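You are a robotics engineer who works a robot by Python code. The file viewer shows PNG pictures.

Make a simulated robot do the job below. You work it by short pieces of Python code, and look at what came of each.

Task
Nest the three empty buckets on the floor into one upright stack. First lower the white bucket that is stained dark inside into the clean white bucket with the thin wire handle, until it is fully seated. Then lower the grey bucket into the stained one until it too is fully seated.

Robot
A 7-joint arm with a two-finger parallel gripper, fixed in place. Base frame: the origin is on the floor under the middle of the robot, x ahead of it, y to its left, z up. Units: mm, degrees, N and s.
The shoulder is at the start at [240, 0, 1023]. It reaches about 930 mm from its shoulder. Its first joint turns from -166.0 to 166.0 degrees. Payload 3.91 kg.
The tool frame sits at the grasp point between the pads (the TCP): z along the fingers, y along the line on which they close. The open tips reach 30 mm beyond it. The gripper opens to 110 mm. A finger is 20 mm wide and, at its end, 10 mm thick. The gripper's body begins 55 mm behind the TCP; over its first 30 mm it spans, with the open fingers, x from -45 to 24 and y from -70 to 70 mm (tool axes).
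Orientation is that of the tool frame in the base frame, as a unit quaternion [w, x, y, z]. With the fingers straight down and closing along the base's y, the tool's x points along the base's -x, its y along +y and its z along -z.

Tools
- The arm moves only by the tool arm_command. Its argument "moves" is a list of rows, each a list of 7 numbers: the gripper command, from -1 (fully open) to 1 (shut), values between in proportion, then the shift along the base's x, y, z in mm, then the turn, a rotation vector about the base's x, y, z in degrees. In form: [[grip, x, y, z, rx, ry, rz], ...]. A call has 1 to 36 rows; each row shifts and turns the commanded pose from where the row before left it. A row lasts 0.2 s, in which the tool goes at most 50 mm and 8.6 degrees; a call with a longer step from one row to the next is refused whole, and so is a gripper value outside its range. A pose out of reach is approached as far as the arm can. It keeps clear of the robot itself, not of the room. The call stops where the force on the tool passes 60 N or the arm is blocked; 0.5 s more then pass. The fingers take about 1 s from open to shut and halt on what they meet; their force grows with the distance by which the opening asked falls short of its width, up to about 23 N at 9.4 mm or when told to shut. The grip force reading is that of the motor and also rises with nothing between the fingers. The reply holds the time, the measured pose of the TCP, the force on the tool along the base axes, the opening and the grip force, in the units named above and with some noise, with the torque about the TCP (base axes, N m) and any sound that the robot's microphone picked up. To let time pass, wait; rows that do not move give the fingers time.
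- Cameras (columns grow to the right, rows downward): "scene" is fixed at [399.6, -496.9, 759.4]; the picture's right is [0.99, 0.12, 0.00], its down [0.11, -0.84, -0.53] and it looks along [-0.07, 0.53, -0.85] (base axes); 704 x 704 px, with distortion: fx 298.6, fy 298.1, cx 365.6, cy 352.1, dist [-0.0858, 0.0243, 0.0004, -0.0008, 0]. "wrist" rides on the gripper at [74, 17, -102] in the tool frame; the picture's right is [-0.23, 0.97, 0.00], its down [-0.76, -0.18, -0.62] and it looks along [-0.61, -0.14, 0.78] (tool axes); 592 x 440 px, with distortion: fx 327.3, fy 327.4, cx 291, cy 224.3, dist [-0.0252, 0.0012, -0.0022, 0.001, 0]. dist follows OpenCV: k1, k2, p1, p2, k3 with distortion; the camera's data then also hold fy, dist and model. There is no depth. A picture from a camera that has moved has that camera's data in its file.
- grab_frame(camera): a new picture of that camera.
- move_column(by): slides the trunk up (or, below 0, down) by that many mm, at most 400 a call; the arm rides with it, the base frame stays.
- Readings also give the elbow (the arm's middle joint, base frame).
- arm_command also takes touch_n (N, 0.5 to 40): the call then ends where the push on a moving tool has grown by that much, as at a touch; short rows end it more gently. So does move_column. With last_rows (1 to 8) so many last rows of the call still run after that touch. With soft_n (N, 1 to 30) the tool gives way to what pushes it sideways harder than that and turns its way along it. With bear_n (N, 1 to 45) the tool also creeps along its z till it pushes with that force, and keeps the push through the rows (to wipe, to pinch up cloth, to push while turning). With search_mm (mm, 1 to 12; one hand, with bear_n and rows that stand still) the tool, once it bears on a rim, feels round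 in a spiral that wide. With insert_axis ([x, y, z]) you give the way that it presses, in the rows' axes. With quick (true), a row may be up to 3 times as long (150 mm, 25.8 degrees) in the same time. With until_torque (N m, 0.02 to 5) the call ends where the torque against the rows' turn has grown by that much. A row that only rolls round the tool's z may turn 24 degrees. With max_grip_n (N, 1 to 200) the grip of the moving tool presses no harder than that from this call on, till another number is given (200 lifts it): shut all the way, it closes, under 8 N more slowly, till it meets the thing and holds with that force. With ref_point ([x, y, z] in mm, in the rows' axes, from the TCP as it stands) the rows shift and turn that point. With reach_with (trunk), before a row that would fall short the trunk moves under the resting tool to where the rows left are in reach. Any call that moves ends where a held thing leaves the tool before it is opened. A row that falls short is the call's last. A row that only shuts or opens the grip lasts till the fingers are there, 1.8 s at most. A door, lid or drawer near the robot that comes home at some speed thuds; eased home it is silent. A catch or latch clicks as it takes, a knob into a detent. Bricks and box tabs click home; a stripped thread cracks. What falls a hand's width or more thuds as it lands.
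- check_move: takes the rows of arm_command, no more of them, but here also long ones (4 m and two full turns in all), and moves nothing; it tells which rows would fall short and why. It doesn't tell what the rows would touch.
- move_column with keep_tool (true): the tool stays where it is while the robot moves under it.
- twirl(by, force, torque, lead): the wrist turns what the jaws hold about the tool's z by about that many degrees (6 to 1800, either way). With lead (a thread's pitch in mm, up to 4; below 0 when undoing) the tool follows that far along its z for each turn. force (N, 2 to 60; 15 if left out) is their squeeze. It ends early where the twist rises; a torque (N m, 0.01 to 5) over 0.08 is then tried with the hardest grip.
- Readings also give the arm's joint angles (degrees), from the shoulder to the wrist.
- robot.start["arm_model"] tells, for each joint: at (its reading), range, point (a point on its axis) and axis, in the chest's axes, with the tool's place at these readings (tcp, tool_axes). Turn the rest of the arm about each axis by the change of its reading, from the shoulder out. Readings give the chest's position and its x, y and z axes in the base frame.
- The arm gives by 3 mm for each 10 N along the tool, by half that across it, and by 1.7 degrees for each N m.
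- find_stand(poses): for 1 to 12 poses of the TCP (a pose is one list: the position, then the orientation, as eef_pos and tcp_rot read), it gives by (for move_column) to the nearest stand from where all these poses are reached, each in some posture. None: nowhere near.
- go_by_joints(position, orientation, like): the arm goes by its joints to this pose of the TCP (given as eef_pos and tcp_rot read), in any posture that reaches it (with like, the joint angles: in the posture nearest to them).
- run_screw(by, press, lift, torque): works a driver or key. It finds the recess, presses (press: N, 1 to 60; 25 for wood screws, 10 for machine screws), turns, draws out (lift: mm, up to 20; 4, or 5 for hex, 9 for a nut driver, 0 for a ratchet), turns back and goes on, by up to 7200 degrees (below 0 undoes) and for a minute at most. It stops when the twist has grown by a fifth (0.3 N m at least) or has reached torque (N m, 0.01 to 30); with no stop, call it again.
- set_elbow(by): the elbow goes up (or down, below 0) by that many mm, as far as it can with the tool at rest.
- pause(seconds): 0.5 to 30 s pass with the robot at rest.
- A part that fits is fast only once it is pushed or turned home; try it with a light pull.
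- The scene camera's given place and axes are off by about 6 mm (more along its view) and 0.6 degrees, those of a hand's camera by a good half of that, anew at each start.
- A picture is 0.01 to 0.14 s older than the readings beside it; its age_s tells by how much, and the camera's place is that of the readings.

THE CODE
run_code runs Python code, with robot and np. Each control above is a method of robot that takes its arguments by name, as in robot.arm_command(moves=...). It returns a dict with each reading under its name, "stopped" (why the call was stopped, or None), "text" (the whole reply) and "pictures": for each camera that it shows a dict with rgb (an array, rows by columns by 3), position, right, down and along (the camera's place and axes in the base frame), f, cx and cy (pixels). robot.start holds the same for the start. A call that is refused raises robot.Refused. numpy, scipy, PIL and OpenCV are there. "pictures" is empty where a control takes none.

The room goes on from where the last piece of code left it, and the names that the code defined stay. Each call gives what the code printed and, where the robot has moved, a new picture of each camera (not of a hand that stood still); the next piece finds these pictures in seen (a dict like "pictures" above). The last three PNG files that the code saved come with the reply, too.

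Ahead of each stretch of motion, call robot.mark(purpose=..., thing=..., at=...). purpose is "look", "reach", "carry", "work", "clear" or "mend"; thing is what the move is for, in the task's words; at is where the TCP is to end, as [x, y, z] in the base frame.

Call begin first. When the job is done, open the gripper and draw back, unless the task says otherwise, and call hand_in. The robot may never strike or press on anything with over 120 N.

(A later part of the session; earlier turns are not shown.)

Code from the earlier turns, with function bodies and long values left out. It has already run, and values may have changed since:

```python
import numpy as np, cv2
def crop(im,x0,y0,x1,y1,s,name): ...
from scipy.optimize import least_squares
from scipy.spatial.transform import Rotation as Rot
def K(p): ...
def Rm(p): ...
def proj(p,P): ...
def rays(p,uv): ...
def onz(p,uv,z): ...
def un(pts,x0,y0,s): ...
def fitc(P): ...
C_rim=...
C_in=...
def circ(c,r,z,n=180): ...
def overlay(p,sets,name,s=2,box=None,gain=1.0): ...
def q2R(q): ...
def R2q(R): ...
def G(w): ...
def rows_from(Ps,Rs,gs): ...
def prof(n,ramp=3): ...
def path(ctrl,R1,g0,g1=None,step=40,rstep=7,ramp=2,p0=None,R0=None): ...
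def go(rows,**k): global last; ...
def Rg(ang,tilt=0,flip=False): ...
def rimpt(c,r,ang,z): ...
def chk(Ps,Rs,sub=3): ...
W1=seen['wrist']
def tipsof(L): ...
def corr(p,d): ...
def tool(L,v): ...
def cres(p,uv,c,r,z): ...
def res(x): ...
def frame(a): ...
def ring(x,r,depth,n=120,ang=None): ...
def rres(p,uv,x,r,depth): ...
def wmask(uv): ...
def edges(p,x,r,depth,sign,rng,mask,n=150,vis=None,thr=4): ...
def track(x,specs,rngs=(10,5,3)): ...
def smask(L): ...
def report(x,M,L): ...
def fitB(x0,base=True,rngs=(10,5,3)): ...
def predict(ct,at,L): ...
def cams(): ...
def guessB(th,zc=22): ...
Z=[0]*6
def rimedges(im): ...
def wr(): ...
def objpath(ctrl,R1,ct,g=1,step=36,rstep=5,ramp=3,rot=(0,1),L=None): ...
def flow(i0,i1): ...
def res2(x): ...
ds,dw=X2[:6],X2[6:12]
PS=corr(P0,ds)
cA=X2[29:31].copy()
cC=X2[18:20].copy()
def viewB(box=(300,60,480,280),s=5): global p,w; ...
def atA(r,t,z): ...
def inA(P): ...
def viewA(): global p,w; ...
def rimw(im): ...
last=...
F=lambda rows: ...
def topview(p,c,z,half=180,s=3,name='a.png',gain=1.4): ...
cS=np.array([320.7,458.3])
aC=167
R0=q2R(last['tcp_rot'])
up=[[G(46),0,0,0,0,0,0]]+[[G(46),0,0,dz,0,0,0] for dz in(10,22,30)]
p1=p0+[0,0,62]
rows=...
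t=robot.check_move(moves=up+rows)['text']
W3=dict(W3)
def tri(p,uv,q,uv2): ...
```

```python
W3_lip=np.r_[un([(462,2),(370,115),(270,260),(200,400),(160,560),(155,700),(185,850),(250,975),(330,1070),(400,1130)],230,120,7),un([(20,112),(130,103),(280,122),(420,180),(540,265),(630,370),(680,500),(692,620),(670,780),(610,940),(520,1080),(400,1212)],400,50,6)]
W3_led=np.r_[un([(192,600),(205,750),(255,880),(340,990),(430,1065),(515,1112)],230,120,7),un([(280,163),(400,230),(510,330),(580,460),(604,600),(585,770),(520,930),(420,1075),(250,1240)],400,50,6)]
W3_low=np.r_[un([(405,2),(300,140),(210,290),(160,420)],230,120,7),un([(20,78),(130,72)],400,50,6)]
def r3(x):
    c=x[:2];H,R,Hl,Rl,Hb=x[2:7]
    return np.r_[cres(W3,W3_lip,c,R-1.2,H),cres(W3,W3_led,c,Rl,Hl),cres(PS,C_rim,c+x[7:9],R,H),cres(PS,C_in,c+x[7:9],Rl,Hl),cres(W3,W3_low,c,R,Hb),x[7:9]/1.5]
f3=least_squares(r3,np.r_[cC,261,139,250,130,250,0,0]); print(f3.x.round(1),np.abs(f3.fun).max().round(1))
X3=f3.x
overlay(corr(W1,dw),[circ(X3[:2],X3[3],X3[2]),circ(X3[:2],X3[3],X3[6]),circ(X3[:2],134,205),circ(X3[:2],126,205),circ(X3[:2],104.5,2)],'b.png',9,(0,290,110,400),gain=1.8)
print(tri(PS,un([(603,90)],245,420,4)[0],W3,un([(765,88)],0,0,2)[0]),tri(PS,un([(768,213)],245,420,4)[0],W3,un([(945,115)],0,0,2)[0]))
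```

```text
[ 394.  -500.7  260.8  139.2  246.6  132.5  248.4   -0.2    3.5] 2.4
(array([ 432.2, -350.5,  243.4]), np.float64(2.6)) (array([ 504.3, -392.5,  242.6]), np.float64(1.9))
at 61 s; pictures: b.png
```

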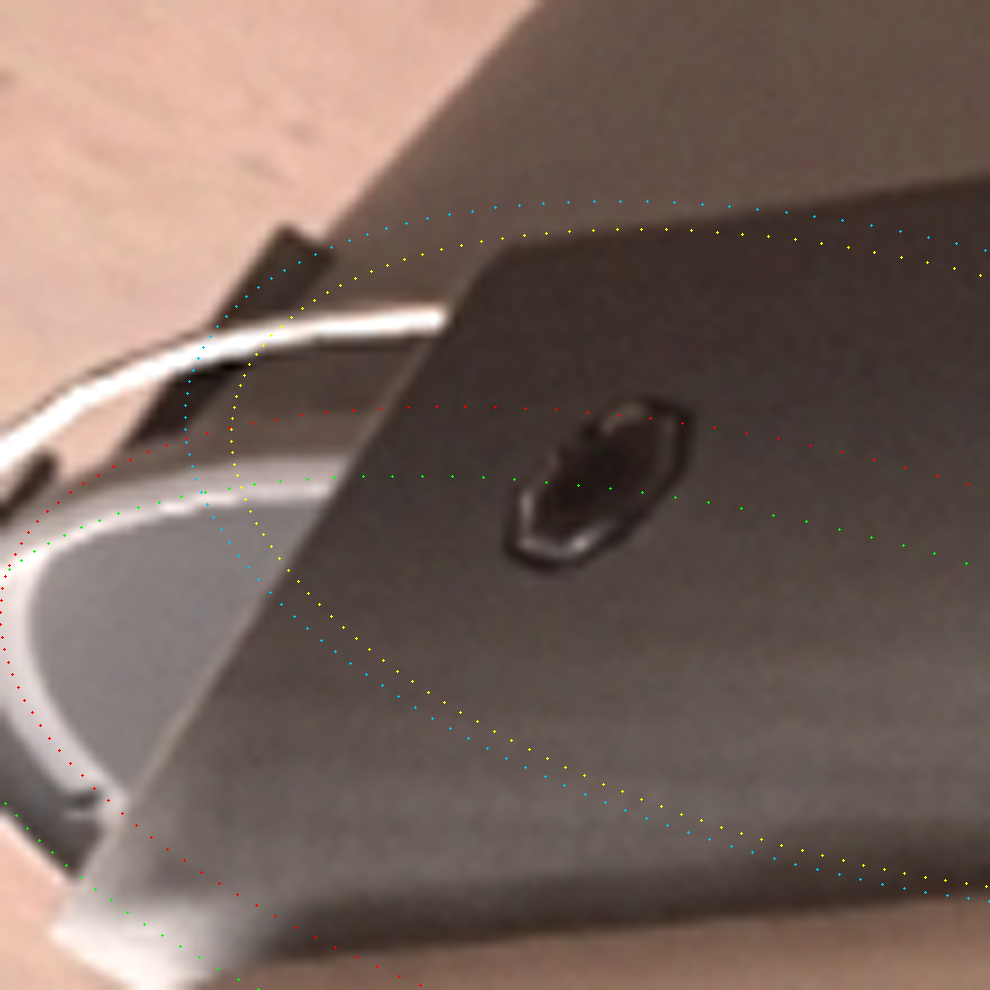

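```python
cC=np.array([394,-499.8]); aC=167.5
tgt=rimpt(cC,136.8,aC,248.8); RC=Rg(aC,16)
robot.mark(purpose='reach',thing='grey bucket',at=list(map(float,tgt)))
last=robot.move_column(by=-70); print(last['text'])
pre=tgt-RC.apply([0,0,62])
rows=path([pre-RC.apply([0,0,35])+[10,15,0],pre],RC,G(46),G(40),step=32,ramp=1)
r2=path([tgt],RC,G(40),step=18,ramp=1,p0=pre,R0=RC)
t=robot.check_move(moves=rows+r2)['text'];print(t)
if t.startswith('every'):
    go(rows)
    p,w=cams(); W4,L4=w,last
    overlay(w,[circ(cC,138,261,300),circ(cC,132.5,246.6,300),circ(cC,104.5,2),[tgt+RC.apply([dx,dy,-12]) for dx in(-10,10) for dy in(-20,0,20)]],'a.png',2,gain=1.6)
```

```text
t: 62.1
eef_pos: [326.5, -343.3, 352.4]
tcp_rot: [0.054, 0.758, 0.649, 0.043]
ft_force: [0.6, 0.3, 0.2]
torque: [0.02, -0.05, 0.03]
grip_width: 45.9
finger_force: 0.1
joint angles: [88.8, -8.2, -7.6, 98.0, 6.4, -87.2, 17.4]
elbow: [242.8, 15.1, 590.3]
trunk travel left (down, up): [-468.0, 214.0]
chest position: [139.8, -0.3, 952.7]
chest axes: [[1.0, 0.0, 0.0], [0.0, 1.0, 0.0], [0.0, 0.0, 1.0]]
every row is in reach
t: 63.6
eef_pos: [242.0, -468.6, 308.9]
tcp_rot: [0.109, 0.772, 0.62, 0.089]
ft_force: [0.3, -0.2, 0.5]
torque: [-0.02, 0.05, 0.0]
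grip_width: 40.1
finger_force: 0.1
joint angles: [95.0, 12.6, 2.1, 66.3, 16.1, -77.9, 2.1]
elbow: [227.3, -112.0, 608.4]
joints allow a turn about the tool's z of: [170.0, -170.0]
trunk travel left (down, up): [-468.0, 214.0]
chest position: [139.8, -0.3, 952.7]
chest axes: [[1.0, 0.0, 0.0], [0.0, 1.0, 0.0], [0.0, 0.0, 1.0]]
at 64 s; pictures: scene, wrist, a.png
```

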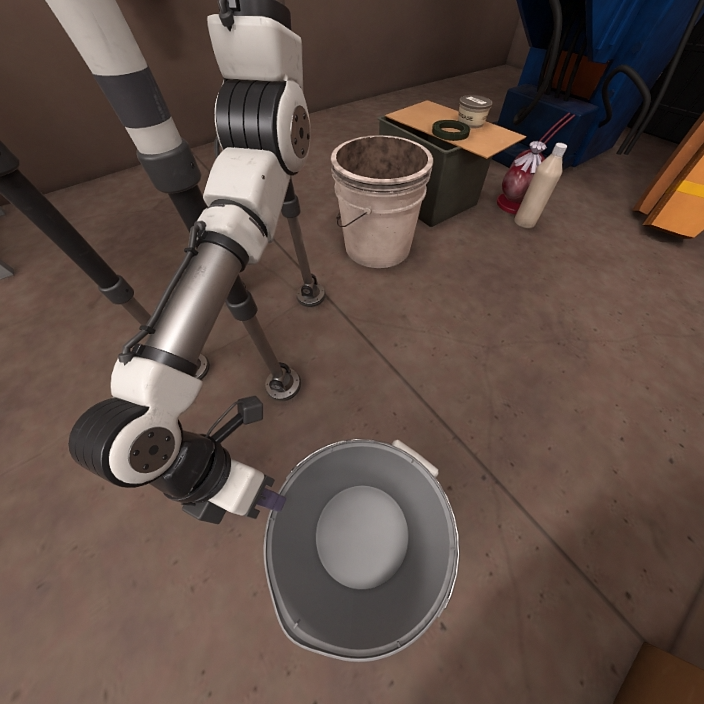

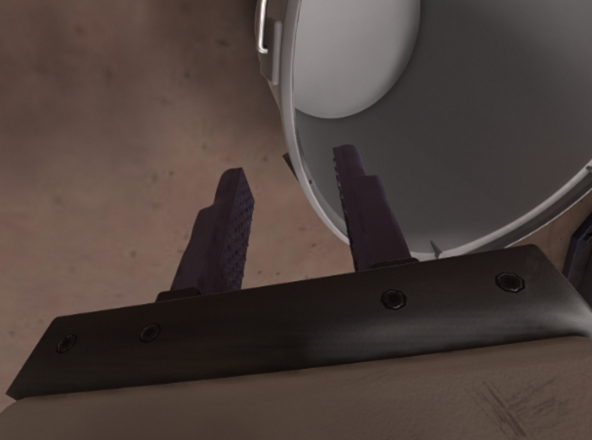

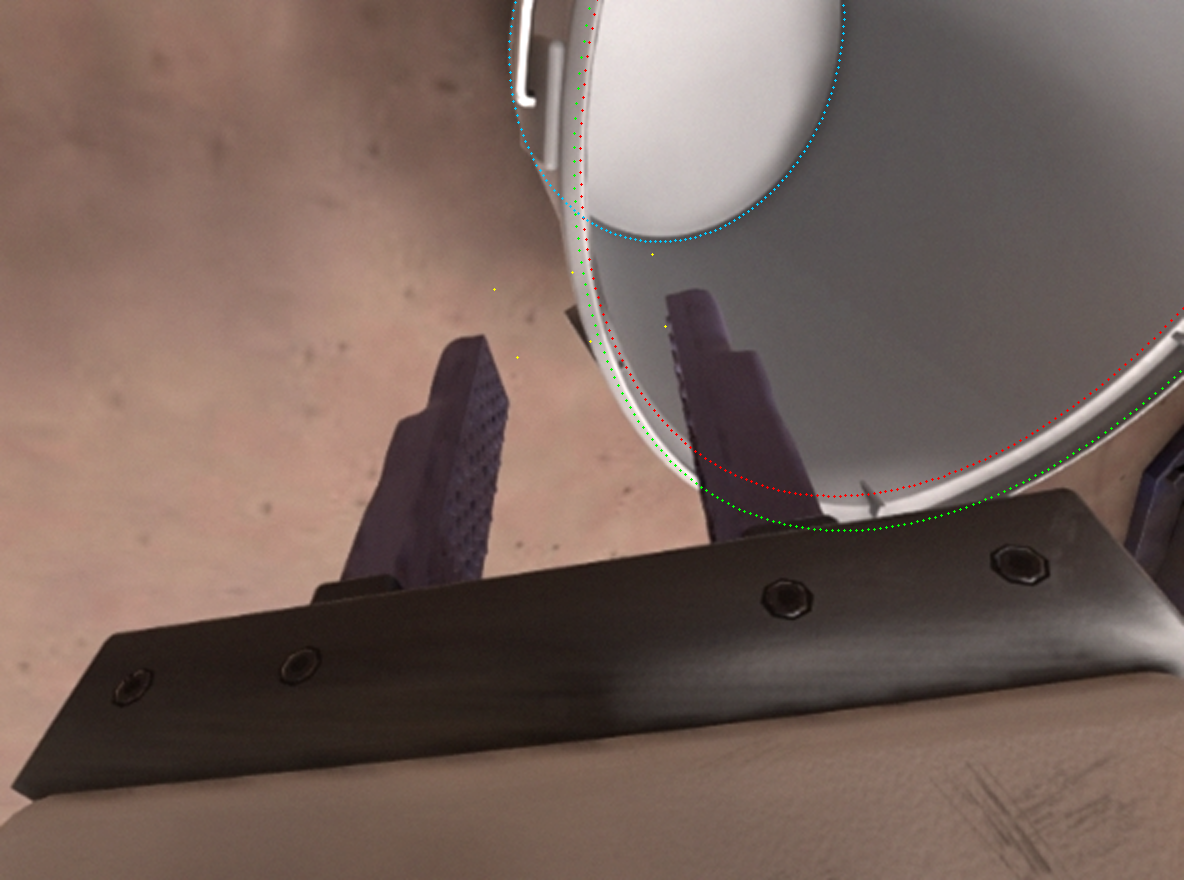

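```python
MC=dict(H=261,rb=104.5)
def fitC(x0,rngs=(8,5,3),box=None):
    global p,w
    p,w=cams(); c=proj(p,[tool(last,[0,0,z]) for z in(25,0,-30,-60,-100)]); rr=[16,18,20,40,45]
    m=lambda uv:np.all([np.linalg.norm(uv-a,axis=1)>b for a,b in zip(c,rr)],0)&(uv>4).all(1)&(uv<699).all(1)
    sp=[(p,132.5,14.4,1,m,150,None,1),(p,101.5,255,-1,m,100,None,1),(w,132.5,14.4,1,lambda uv:wmask(uv)&(uv[:,0]>470),400,None,2),(w,101.5,255,-1,lambda uv:wmask(uv)&(uv[:,0]>310),150,None,2)]
    x=track(x0,sp,rngs); sets=[ring(x,138,0,200),ring(x,132.5,14.4,200),ring(x,101.5,255)]
    overlay(w,sets,'a.png',2,gain=1.5); c=proj(p,np.vstack(sets)); b=np.clip(np.r_[c.min(0)-25,c.max(0)+25],0,704).astype(int)
    overlay(p,sets,'b.png',3,tuple(b)); return x
go(path([tgt],RC,G(40),G(30),step=18,ramp=1)+[[G(30)]+Z,[1]+Z,[1]+Z,[1]+Z])
xC=fitC(np.r_[cC,261,0,0]); ctC,atC=report(xC,MC,last)
if last['stopped'] is None and 1<last['grip_width']<16:
    robot.mark(purpose='carry',thing='grey bucket',at=list(map(float,rimpt(cS,137,310,372))))
    go([[1,0,0,dz,0,0,0] for dz in(2,5,7,8,7,4,2)]+[[1]+Z]*2)
    xC=fitC(predict(ctC,atC,last),(12,8,5,3)); ctC2,atC2=report(xC,MC,last)
```

```text
t: 68.2
eef_pos: [263.7, -469.0, 248.4]
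tcp_rot: [0.104, 0.773, 0.621, 0.082]
ft_force: [0.5, 0.5, 0.5]
mean force: [0.2, -0.04, -0.01]
torque: [0.06, 0.54, -0.01]
grip_width: 9.9
finger_force: 23.4
joint angles: [73.2, 19.6, 34.4, 49.2, 4.7, -66.5, -5.4]
elbow: [263.8, -146.5, 622.4]
joints allow a turn about the tool's z of: [210.0, -20.0]
trunk travel left (down, up): [-468.0, 214.0]
chest position: [139.9, -0.4, 953.2]
chest axes: [[1.0, 0.0, -0.0002], [0.0, 1.0, 0.0002], [0.0002, -0.0002, 1.0]]
n [128, 100, 0, 54] med 0.21
rim c [ 393.8 -491.5  262.4] base c [ 396.  -492.8    1.4] tilt 0.6 lowest 0.4
in tool [  6.1 130.9  21.1] [ 0.001  0.253 -0.967] [ 0.  14.7]
t: 70.5
eef_pos: [262.2, -469.5, 281.5]
tcp_rot: [0.109, 0.771, 0.621, 0.085]
ft_force: [-0.7, 0.3, -4.7]
mean force: [0.4, -0.22, -4.06]
torque: [0.03, 0.62, -0.01]
grip_width: 9.9
finger_force: 22.6
joint angles: [70.0, 15.9, 34.4, 60.1, 7.2, -73.5, -3.1]
elbow: [263.9, -127.0, 615.6]
joints allow a turn about the tool's z of: [220.0, -90.0]
trunk travel left (down, up): [-468.0, 214.0]
chest position: [139.9, -0.4, 953.2]
chest axes: [[1.0, 0.0, -0.0002], [0.0, 1.0, 0.0002], [0.0002, -0.0002, 1.0]]
n [130, 100, 0, 54] med 0.2
rim c [ 393.3 -490.8  298.5] base c [ 398.4 -493.2   37.5] tilt 1.2 lowest 35.3
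in tool [  7.1 132.2  20. ] [ 0.001  0.254 -0.967] [ 0.  14.7]
at 71 s; pictures: scene, wrist, a.png, b.png
```

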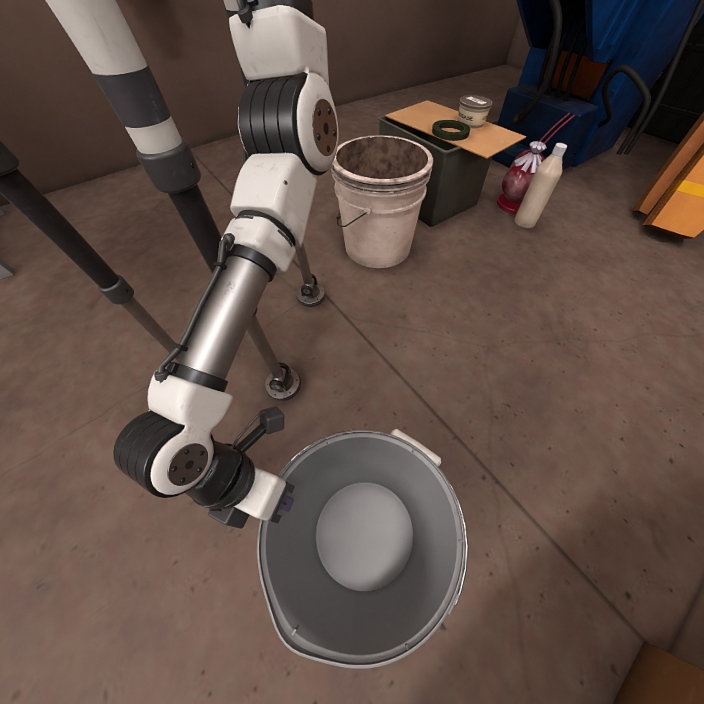

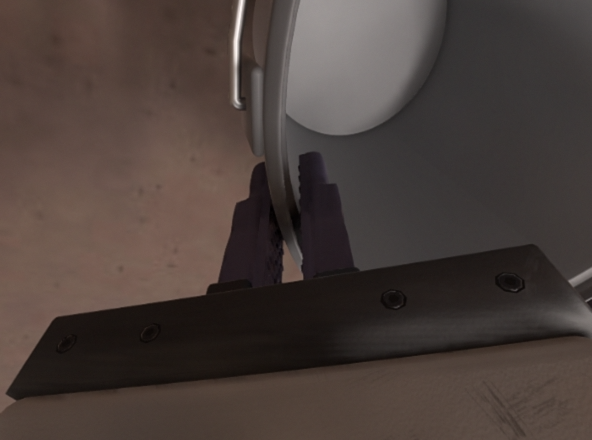

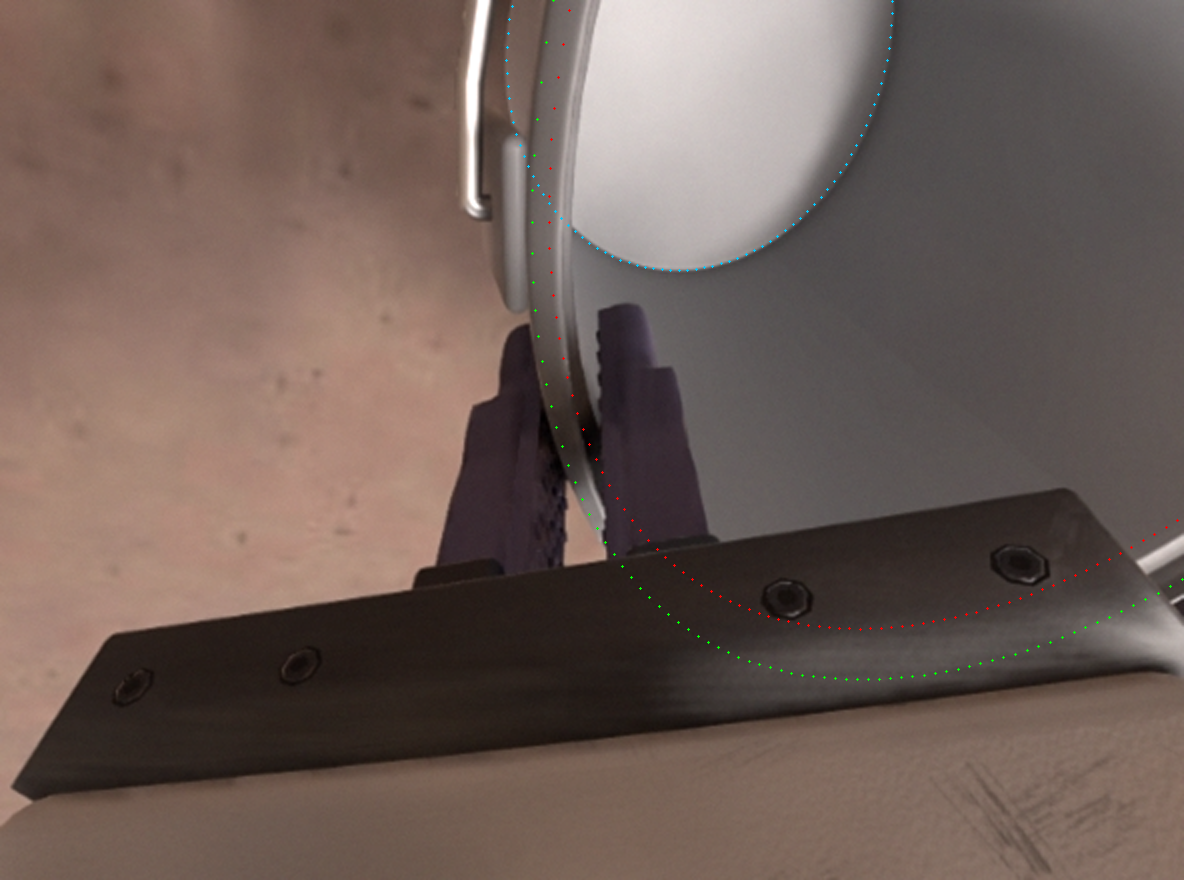

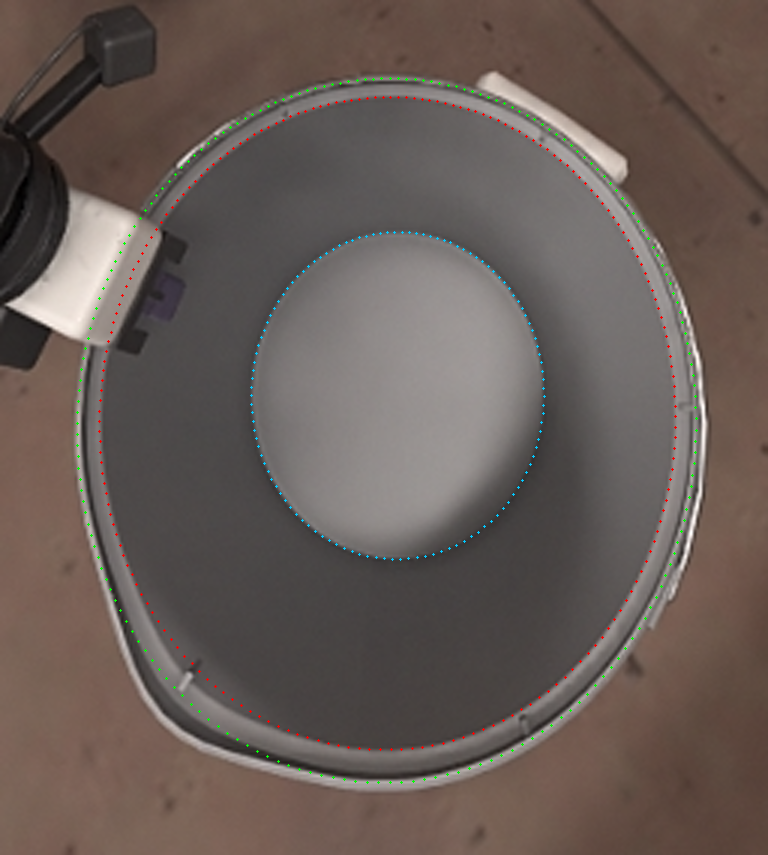

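```python
ctC=np.array([5.5,133.5,20.]); atC=np.array([0.001,.254,-.967])
i0=wr()
last=robot.move_column(by=120); print(last['text']); print(flow(i0,wr()))
R0=q2R(last['tcp_rot']); a=R0.apply(atC); Rup=Rot.from_rotvec(np.cross(a,[0,0,1]))*R0
plans={}
for nm,ctrl in(('mid',[[740,-380,560],[780,200,660]]),('wide',[[830,-400,560],[860,260,660]])):
  for yaw in(120,135,150):
      R1=Rot.from_euler('z',yaw,degrees=True)*Rup
      rows,Cs,Ps,Rs=objpath(ctrl+[[cS[0],cS[1],630]],R1,ctC,step=40,ramp=4,rot=(0,1),rstep=7.5)
      d=np.linalg.norm(Cs[:,:2]-cS,axis=1); k=min(36-len(rows),5); plans[nm,yaw]=(rows,Cs,Ps)
      print(yaw,nm,len(rows),(Cs[d<340,2]-261).min().round(),Cs[:,0].max().round(),robot.check_move(moves=rows+[[1,0,0,-245/k,0,0,0]]*k)['text'][:150])
```

```text
t: 72.5
eef_pos: [262.1, -468.4, 402.6]
tcp_rot: [0.109, 0.771, 0.621, 0.085]
ft_force: [-1.3, -0.1, -4.0]
torque: [0.04, 0.58, -0.02]
grip_width: 9.9
finger_force: 23.2
joint angles: [68.3, 16.2, 37.0, 60.2, 6.5, -73.6, -3.6]
elbow: [265.8, -126.0, 735.9]
trunk travel left (down, up): [-588.0, 94.0]
chest position: [140.1, -0.4, 1074.0]
chest axes: [[1.0, 0.0, -0.0003], [0.0, 1.0, 0.0002], [0.0003, -0.0002, 1.0]]
[[-0.6499999761581421, -0.0], [-1.5800000429153442, 1.0499999523162842], [0.05000000074505806, 0.029999999329447746]]
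120 mid 32 369.0 659.0 every row is in reach
135 mid 33 369.0 659.0 every row is in reach
150 mid 35 369.0 659.0 every row is in reach
120 wide 35 369.0 723.0 every row is in reach
135 wide 35 369.0 723.0 every row is in reach
Traceback (most recent call last):
  File "code41", line 12, in <module>
    print(yaw,nm,len(rows),(Cs[d<340,2]-261).min().round(),Cs[:,0].max().round(),robot.check_move(moves=rows+[[1,0,0,-245/k,0,0,0]]*k)['text'][:150])
                                                                                                                     ~~~~^~
ZeroDivisionError: division by zero
at 73 s; pictures: scene, wrist
```

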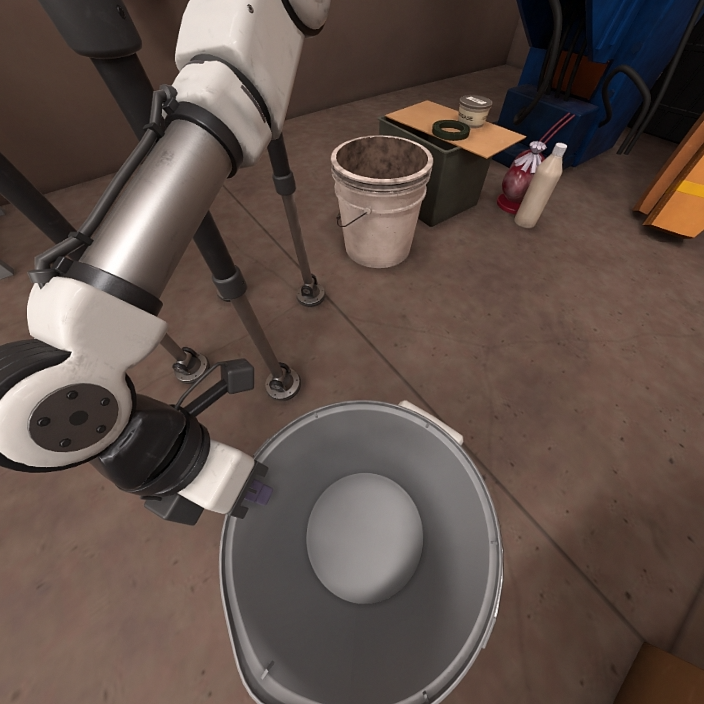

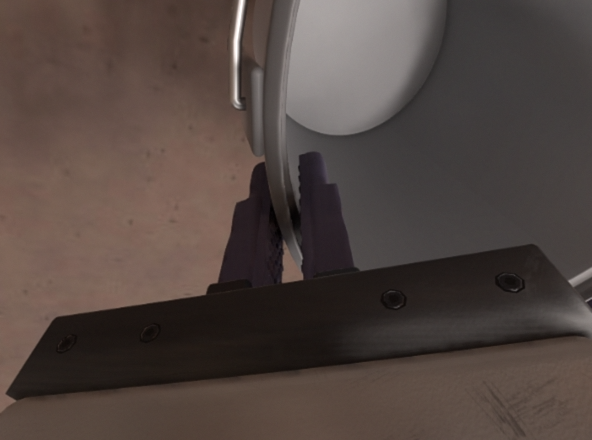

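```python
best=None
for ctrl in([[640,-260,440],[830,150,690]],[[680,-280,430],[860,180,690]]):
  for yaw in(135,125,145):
      R1=Rot.from_euler('z',yaw,degrees=True)*Rup
      rows,Cs,Ps,Rs=objpath(ctrl+[[cS[0],cS[1],630]],R1,ctC,step=41,ramp=4,rot=(0.05,1),rstep=7.8)
      if len(rows)>34: continue
      d=np.linalg.norm(Cs[:,:2]-cS,axis=1); k=min(36-len(rows),5)
      dc=min(np.linalg.norm(P+R.apply([0,0,-205])-PS['position']) for P,R in zip(Ps,Rs)); zc=(Cs[d<340,2]-261).min()
      t=robot.check_move(moves=rows+[[1,0,0,-245/k,0,0,0]]*k)['text']
      print(yaw,len(rows),zc.round(),dc.round(),t[:120])
      if best is None and t.startswith('every') and dc>190 and zc>360: best=(rows,Ps)
if best:
    rows,Ps=best
    robot.mark(purpose='carry',thing='grey bucket',at=[float(Ps[-1][0]),float(Ps[-1][1]),372.])
    go(rows)
    def viewC(box=(290,0,480,275),s=4):
        global p,w
        p,w=cams(); x=predict(ctC,atC,last); report(x,MC,last)
        sets=[ring(x,139,0,200),ring(x,104.5,260),circ(cS,150.4,338,300),circ(cS,135.9,338,300)]
        overlay(w,sets,'a.png',2,gain=1.4); overlay(p,[q[::3] for q in sets],'b.png',s,box,gain=1.3)
    viewC()
```

```text
135 31 369.0 205.0 every row is in reach
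125 30 369.0 206.0 every row is in reach
145 32 368.0 202.0 every row is in reach
135 32 369.0 198.0 every row is in reach
125 31 369.0 199.0 every row is in reach
145 33 368.0 196.0 every row is in reach
t: 80.0
eef_pos: [397.5, 347.2, 615.7]
tcp_rot: [-0.037, -0.278, 0.952, 0.123]
ft_force: [-1.3, 0.4, -3.6]
torque: [-0.43, -0.36, 0.01]
grip_width: 9.9
finger_force: 22.7
joint angles: [-15.3, -5.5, -40.9, 116.1, 10.3, -105.8, 26.8]
elbow: [229.0, 21.0, 712.2]
joints allow a turn about the tool's z of: [150.0, -200.0]
trunk travel left (down, up): [-588.0, 94.0]
chest position: [140.0, 0.0, 1074.1]
chest axes: [[1.0, 0.0, -0.0001], [0.0, 1.0, -0.0002], [0.0001, 0.0002, 1.0]]
rim c [320.6 457.3 630.4] base c [320.3 457.3 369.4] tilt 0.1 lowest 369.2
in tool [  5.5 133.5  20. ] [ 0.001  0.254 -0.967] [ 0.1 14.7]
at 80 s; pictures: scene, wrist, a.png, b.png
```

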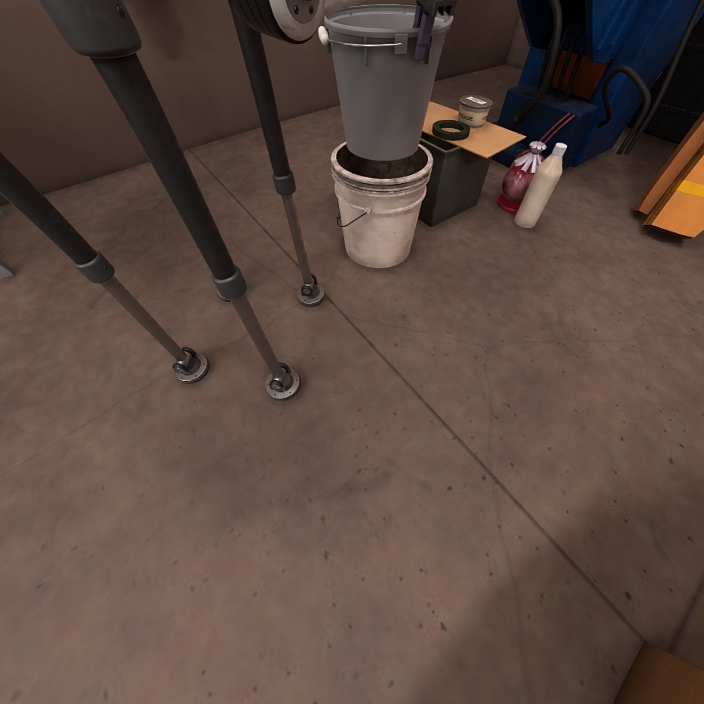

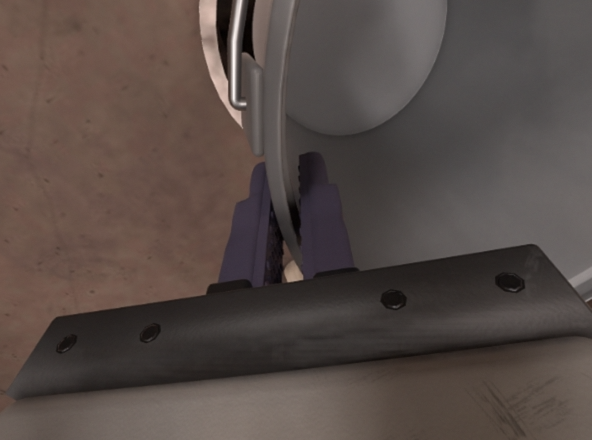

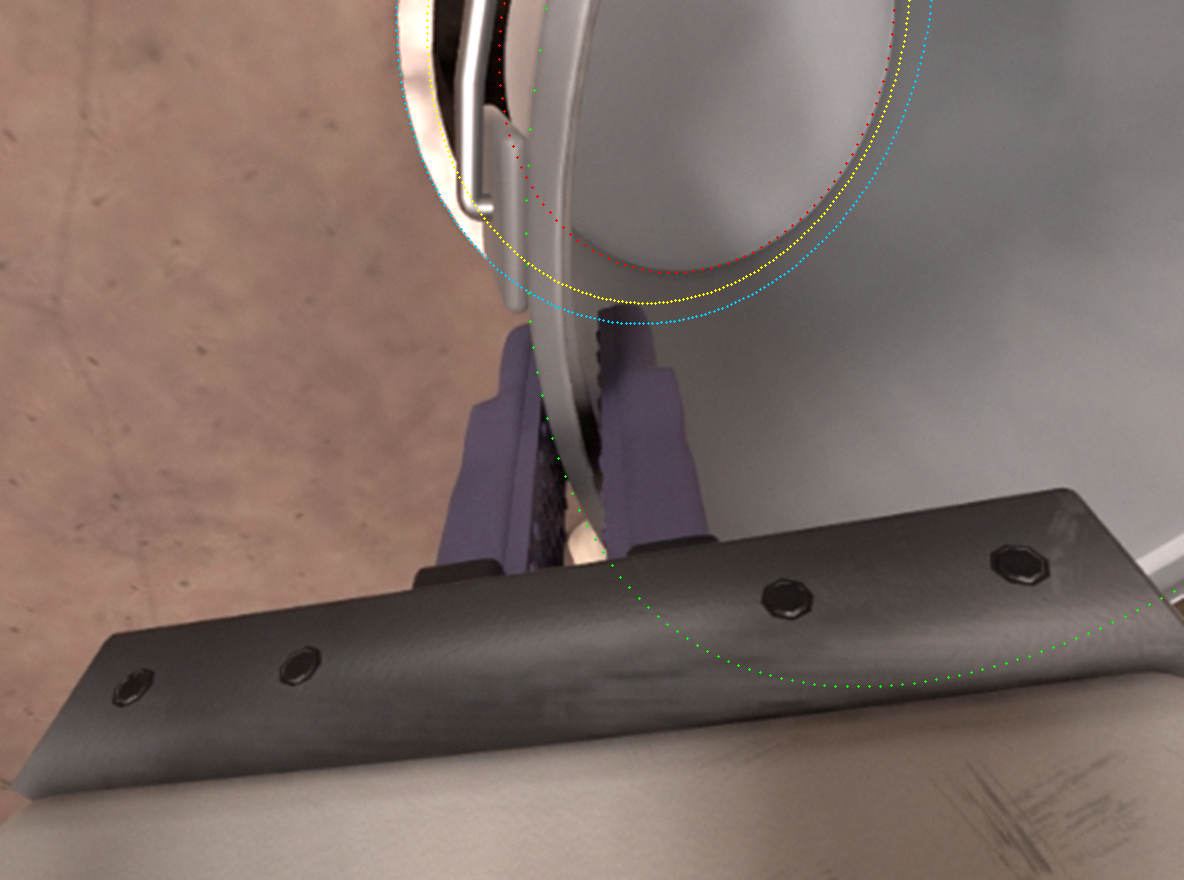

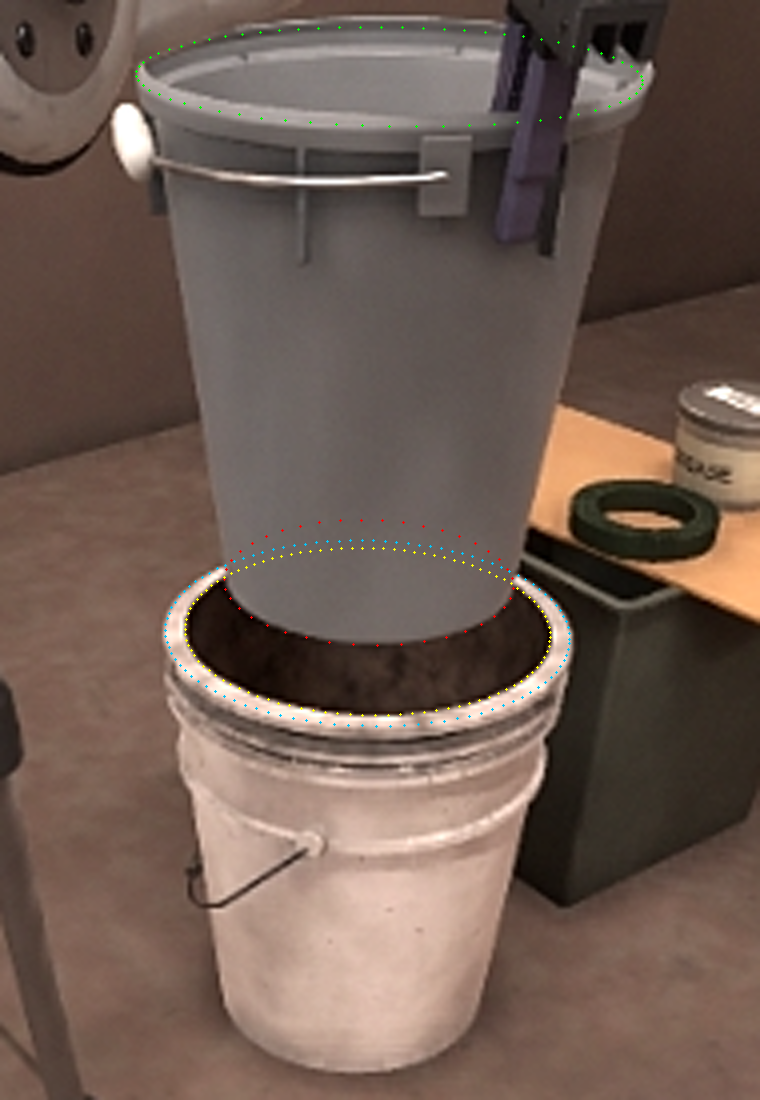

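```python
rows,Cs,Ps,Rs=objpath([[cS[0],cS[1],405]],q2R(last['tcp_rot']),ctC,step=26,ramp=3)
go(rows); viewC((315,95,455,275),6)
```

```text
t: 82.8
eef_pos: [398.7, 349.5, 391.1]
tcp_rot: [-0.037, -0.278, 0.952, 0.123]
ft_force: [0.0, 0.2, -3.7]
torque: [-0.44, -0.39, 0.02]
grip_width: 9.9
finger_force: 22.7
joint angles: [-11.6, -3.9, -43.4, 78.2, 11.6, -70.1, 18.8]
elbow: [236.6, 23.4, 714.5]
joints allow a turn about the tool's z of: [150.0, -190.0]
trunk travel left (down, up): [-588.0, 94.0]
chest position: [139.9, 0.7, 1074.2]
chest axes: [[1.0, 0.0, -0.0001], [0.0, 1.0, -0.0002], [0.0001, 0.0002, 1.0]]
rim c [321.8 459.6 405.8] base c [321.5 459.6 144.8] tilt 0.1 lowest 144.6
in tool [  5.5 133.5  20. ] [ 0.001  0.254 -0.967] [ 0.1 14.7]
at 83 s; pictures: scene, wrist, a.png, b.png
```

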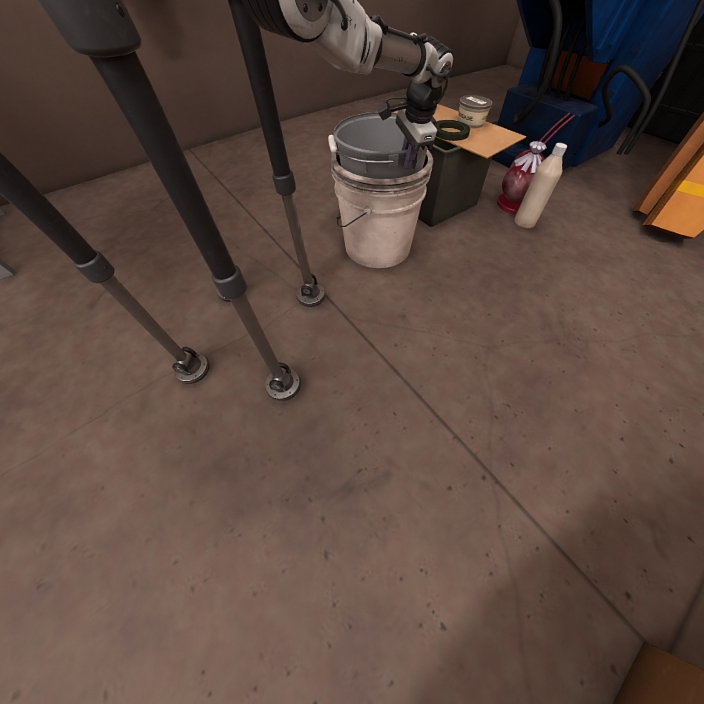

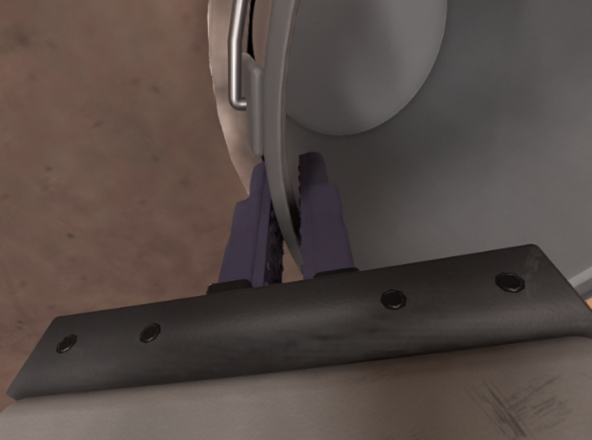

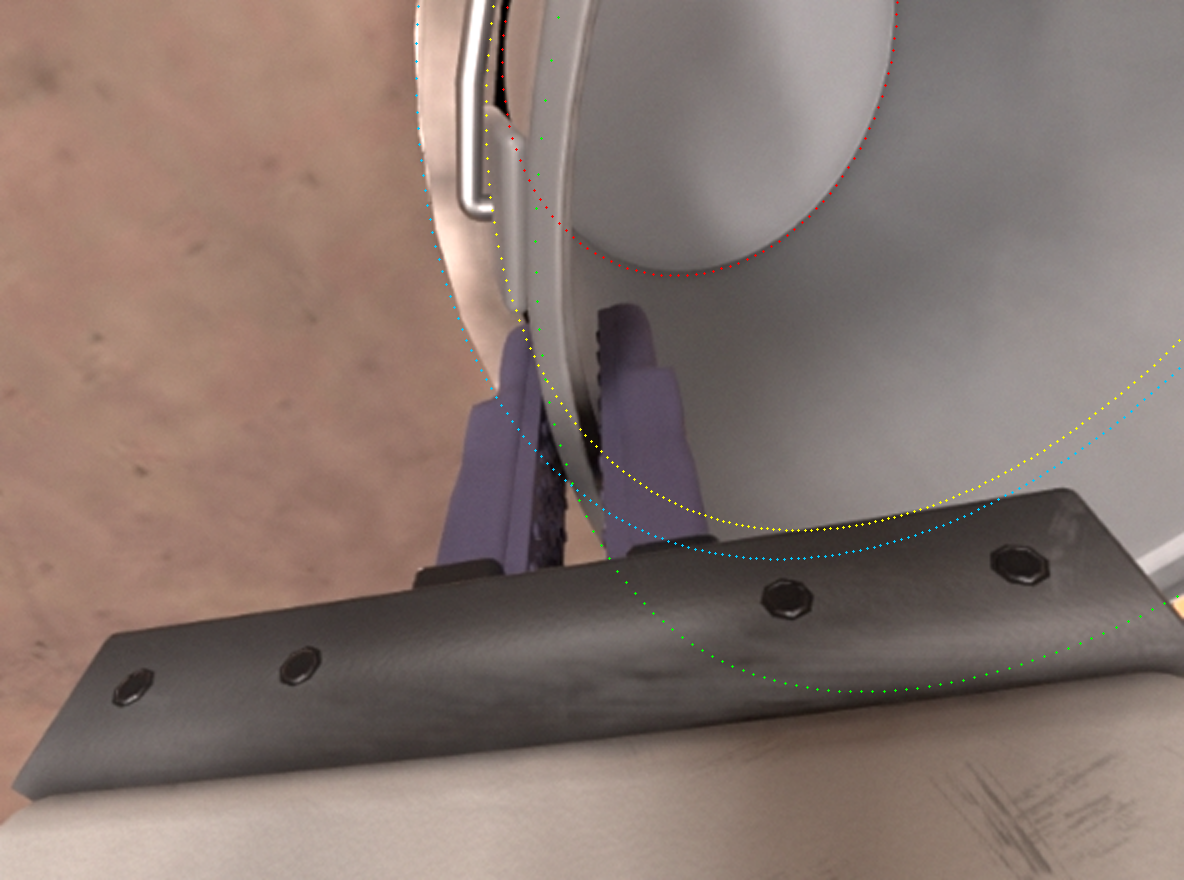

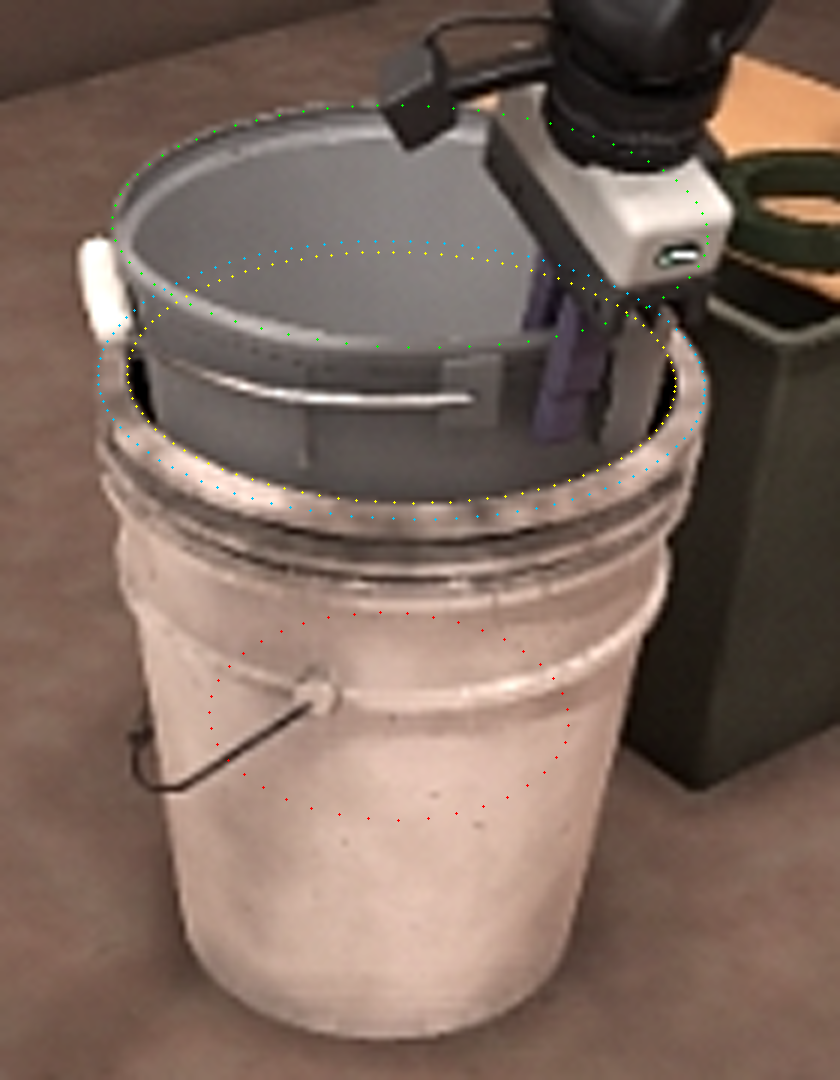

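```python
go([[1,-.7,-.3,-5,0,0,0]]+[[1,0,0,-4,0,0,0]]*8,touch_n=7); viewC((315,95,455,275),6)
print('outer tip',tool(last,[[0,-5,30],[0,-15,30]]).round(1))
```

```text
t: 84.4
eef_pos: [399.1, 346.9, 376.7]
tcp_rot: [-0.038, -0.277, 0.952, 0.123]
ft_force: [-0.8, -0.2, -2.3]
torque: [-0.45, -0.39, 0.0]
grip_width: 9.9
finger_force: 22.5
joint angles: [-12.0, -2.8, -43.8, 75.1, 12.6, -67.8, 18.9]
elbow: [243.4, 26.5, 712.9]
joints allow a turn about the tool's z of: [150.0, -190.0]
trunk travel left (down, up): [-589.0, 93.0]
chest position: [139.9, 0.6, 1074.1]
chest axes: [[1.0, 0.0, -0.0001], [0.0, 1.0, -0.0002], [0.0001, 0.0002, 1.0]]
stopped in row 6: the force on the tool changed by as much as was asked; the commanded pose now lies on the row's line, as far along as the tool got
rim c [322.5 457.2 391.5] base c [321.6 457.  130.5] tilt 0.2 lowest 130.1
in tool [  5.5 133.5  20. ] [ 0.001  0.254 -0.967] [ 0.1 14.7]
outer tip [[397.5 349.2 346.4]
 [402.7 341.1 343.9]]
at 84 s; pictures: scene, wrist, a.png, b.png
```

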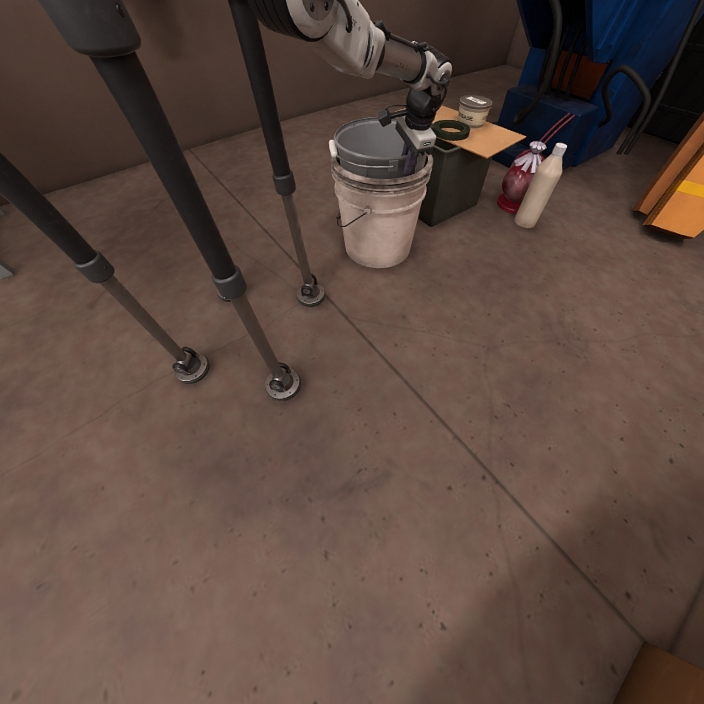

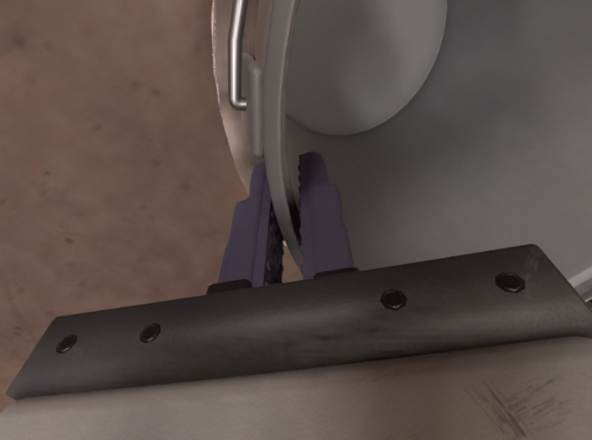

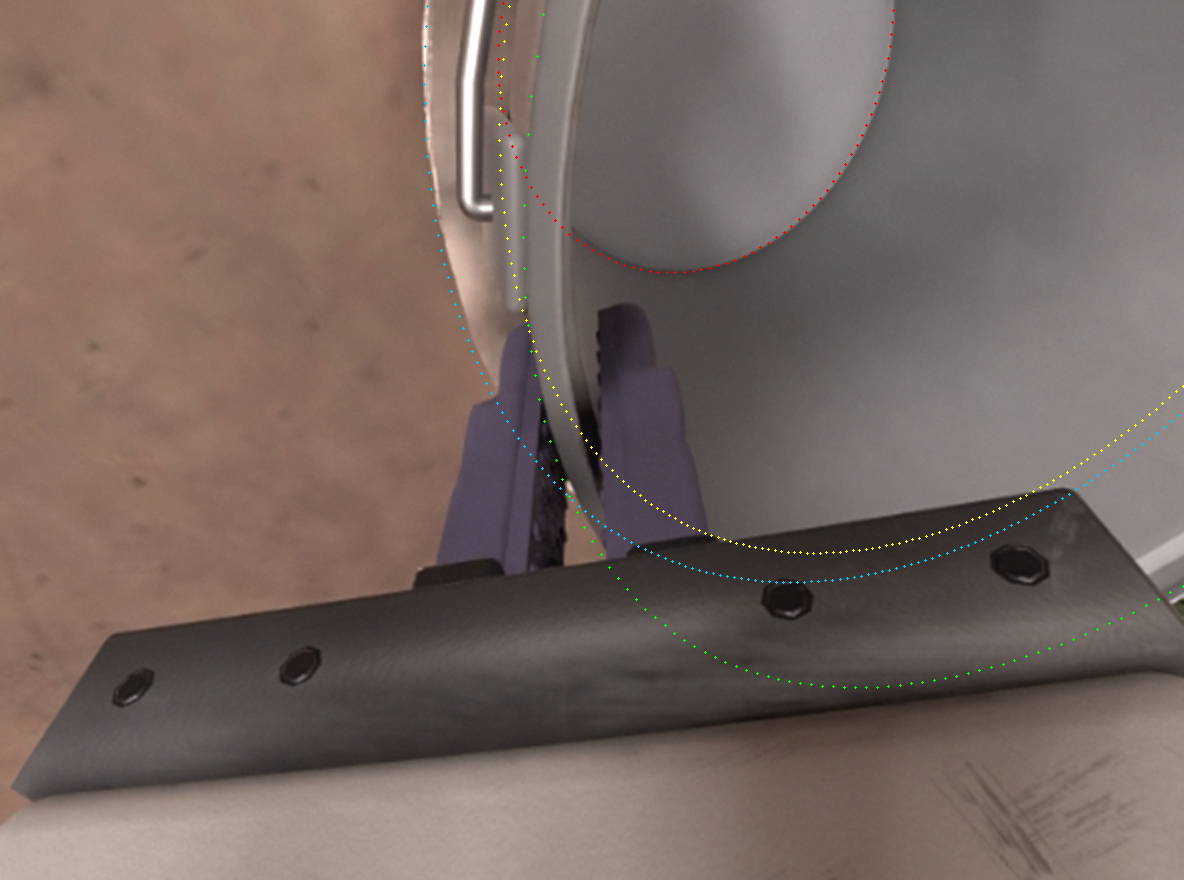

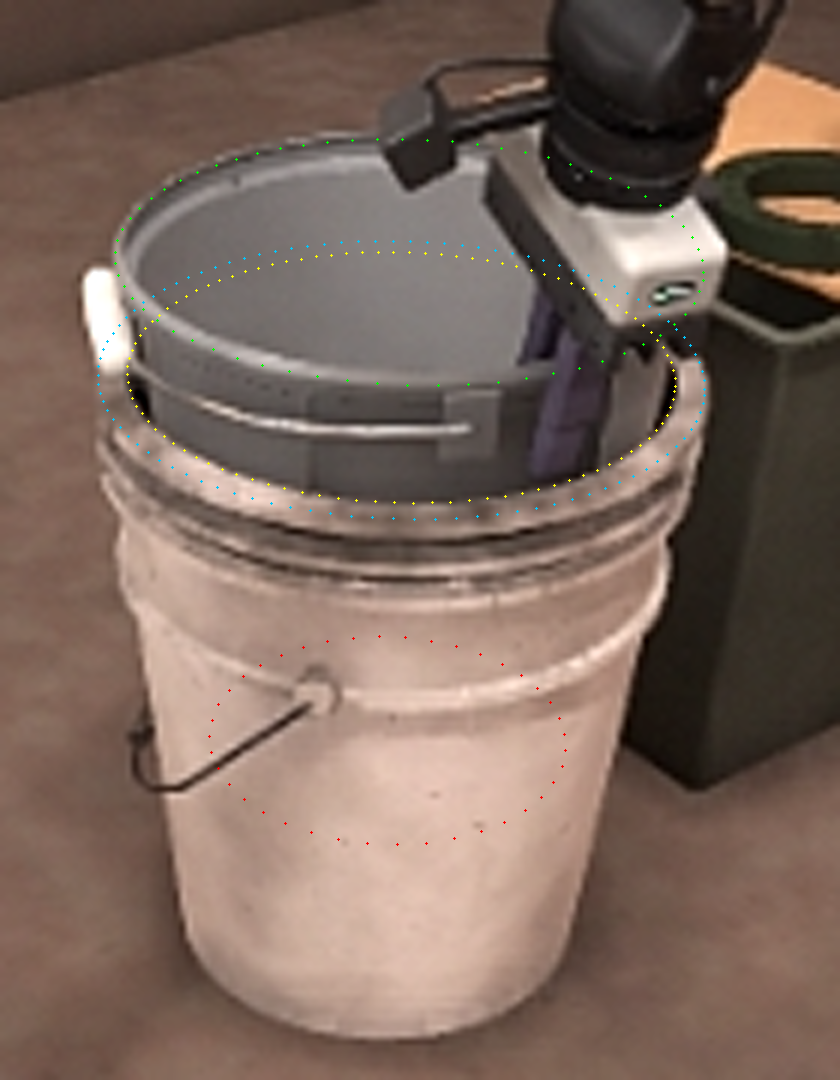

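```python
overlay(W4,[circ(cC,135.9,207,720),circ(cC,139,207,720),circ(cC,138,261,720)],'a.png',16,(265,135,325,200),gain=2.0)
for z in(204,207,210):
    P=onz(W4,un([(565,313)],0,0,2),z)[0]; d=P[:2]-cC; print('W4',z,np.hypot(*d).round(1),np.degrees(np.arctan2(d[1],d[0])).round(1))
    P=onz(corr(W1,dw),un([(288,226)],0,290,9),z)[0]; d=P[:2]-cC; print('W1',z,np.hypot(*d).round(1),np.degrees(np.arctan2(d[1],d[0])).round(1))
lip=un([(596,2),(583,120),(583,220),(596,305),(620,380),(660,445),(695,482)],0,0,2)
print(np.linalg.norm(onz(W4,lip,261)[:,:2]-cC,axis=1).round(1))
overlay(corr(W1,dw),[circ(cC,135.9,207,360),circ(cC,139,207,360),circ(cC,138,261,360)],'b.png',14,(0,305,70,375),gain=1.8)
overlay(W3,[circ(cC,135.9,207,360),circ(cC,139,207,360),circ(cC,138,261,360)],'c.png',14,(245,90,315,160),gain=2.4)
```

```text
W4 204 139.2 178.8
W1 204 140.0 120.2
W4 207 139.3 178.2
W1 207 141.9 118.0
W4 210 139.5 177.6
W1 210 144.0 115.8
[136.9 136.2 136.3 136.3 136.8 137.2 138. ]
at 84 s; pictures: a.png, b.png, c.png
```

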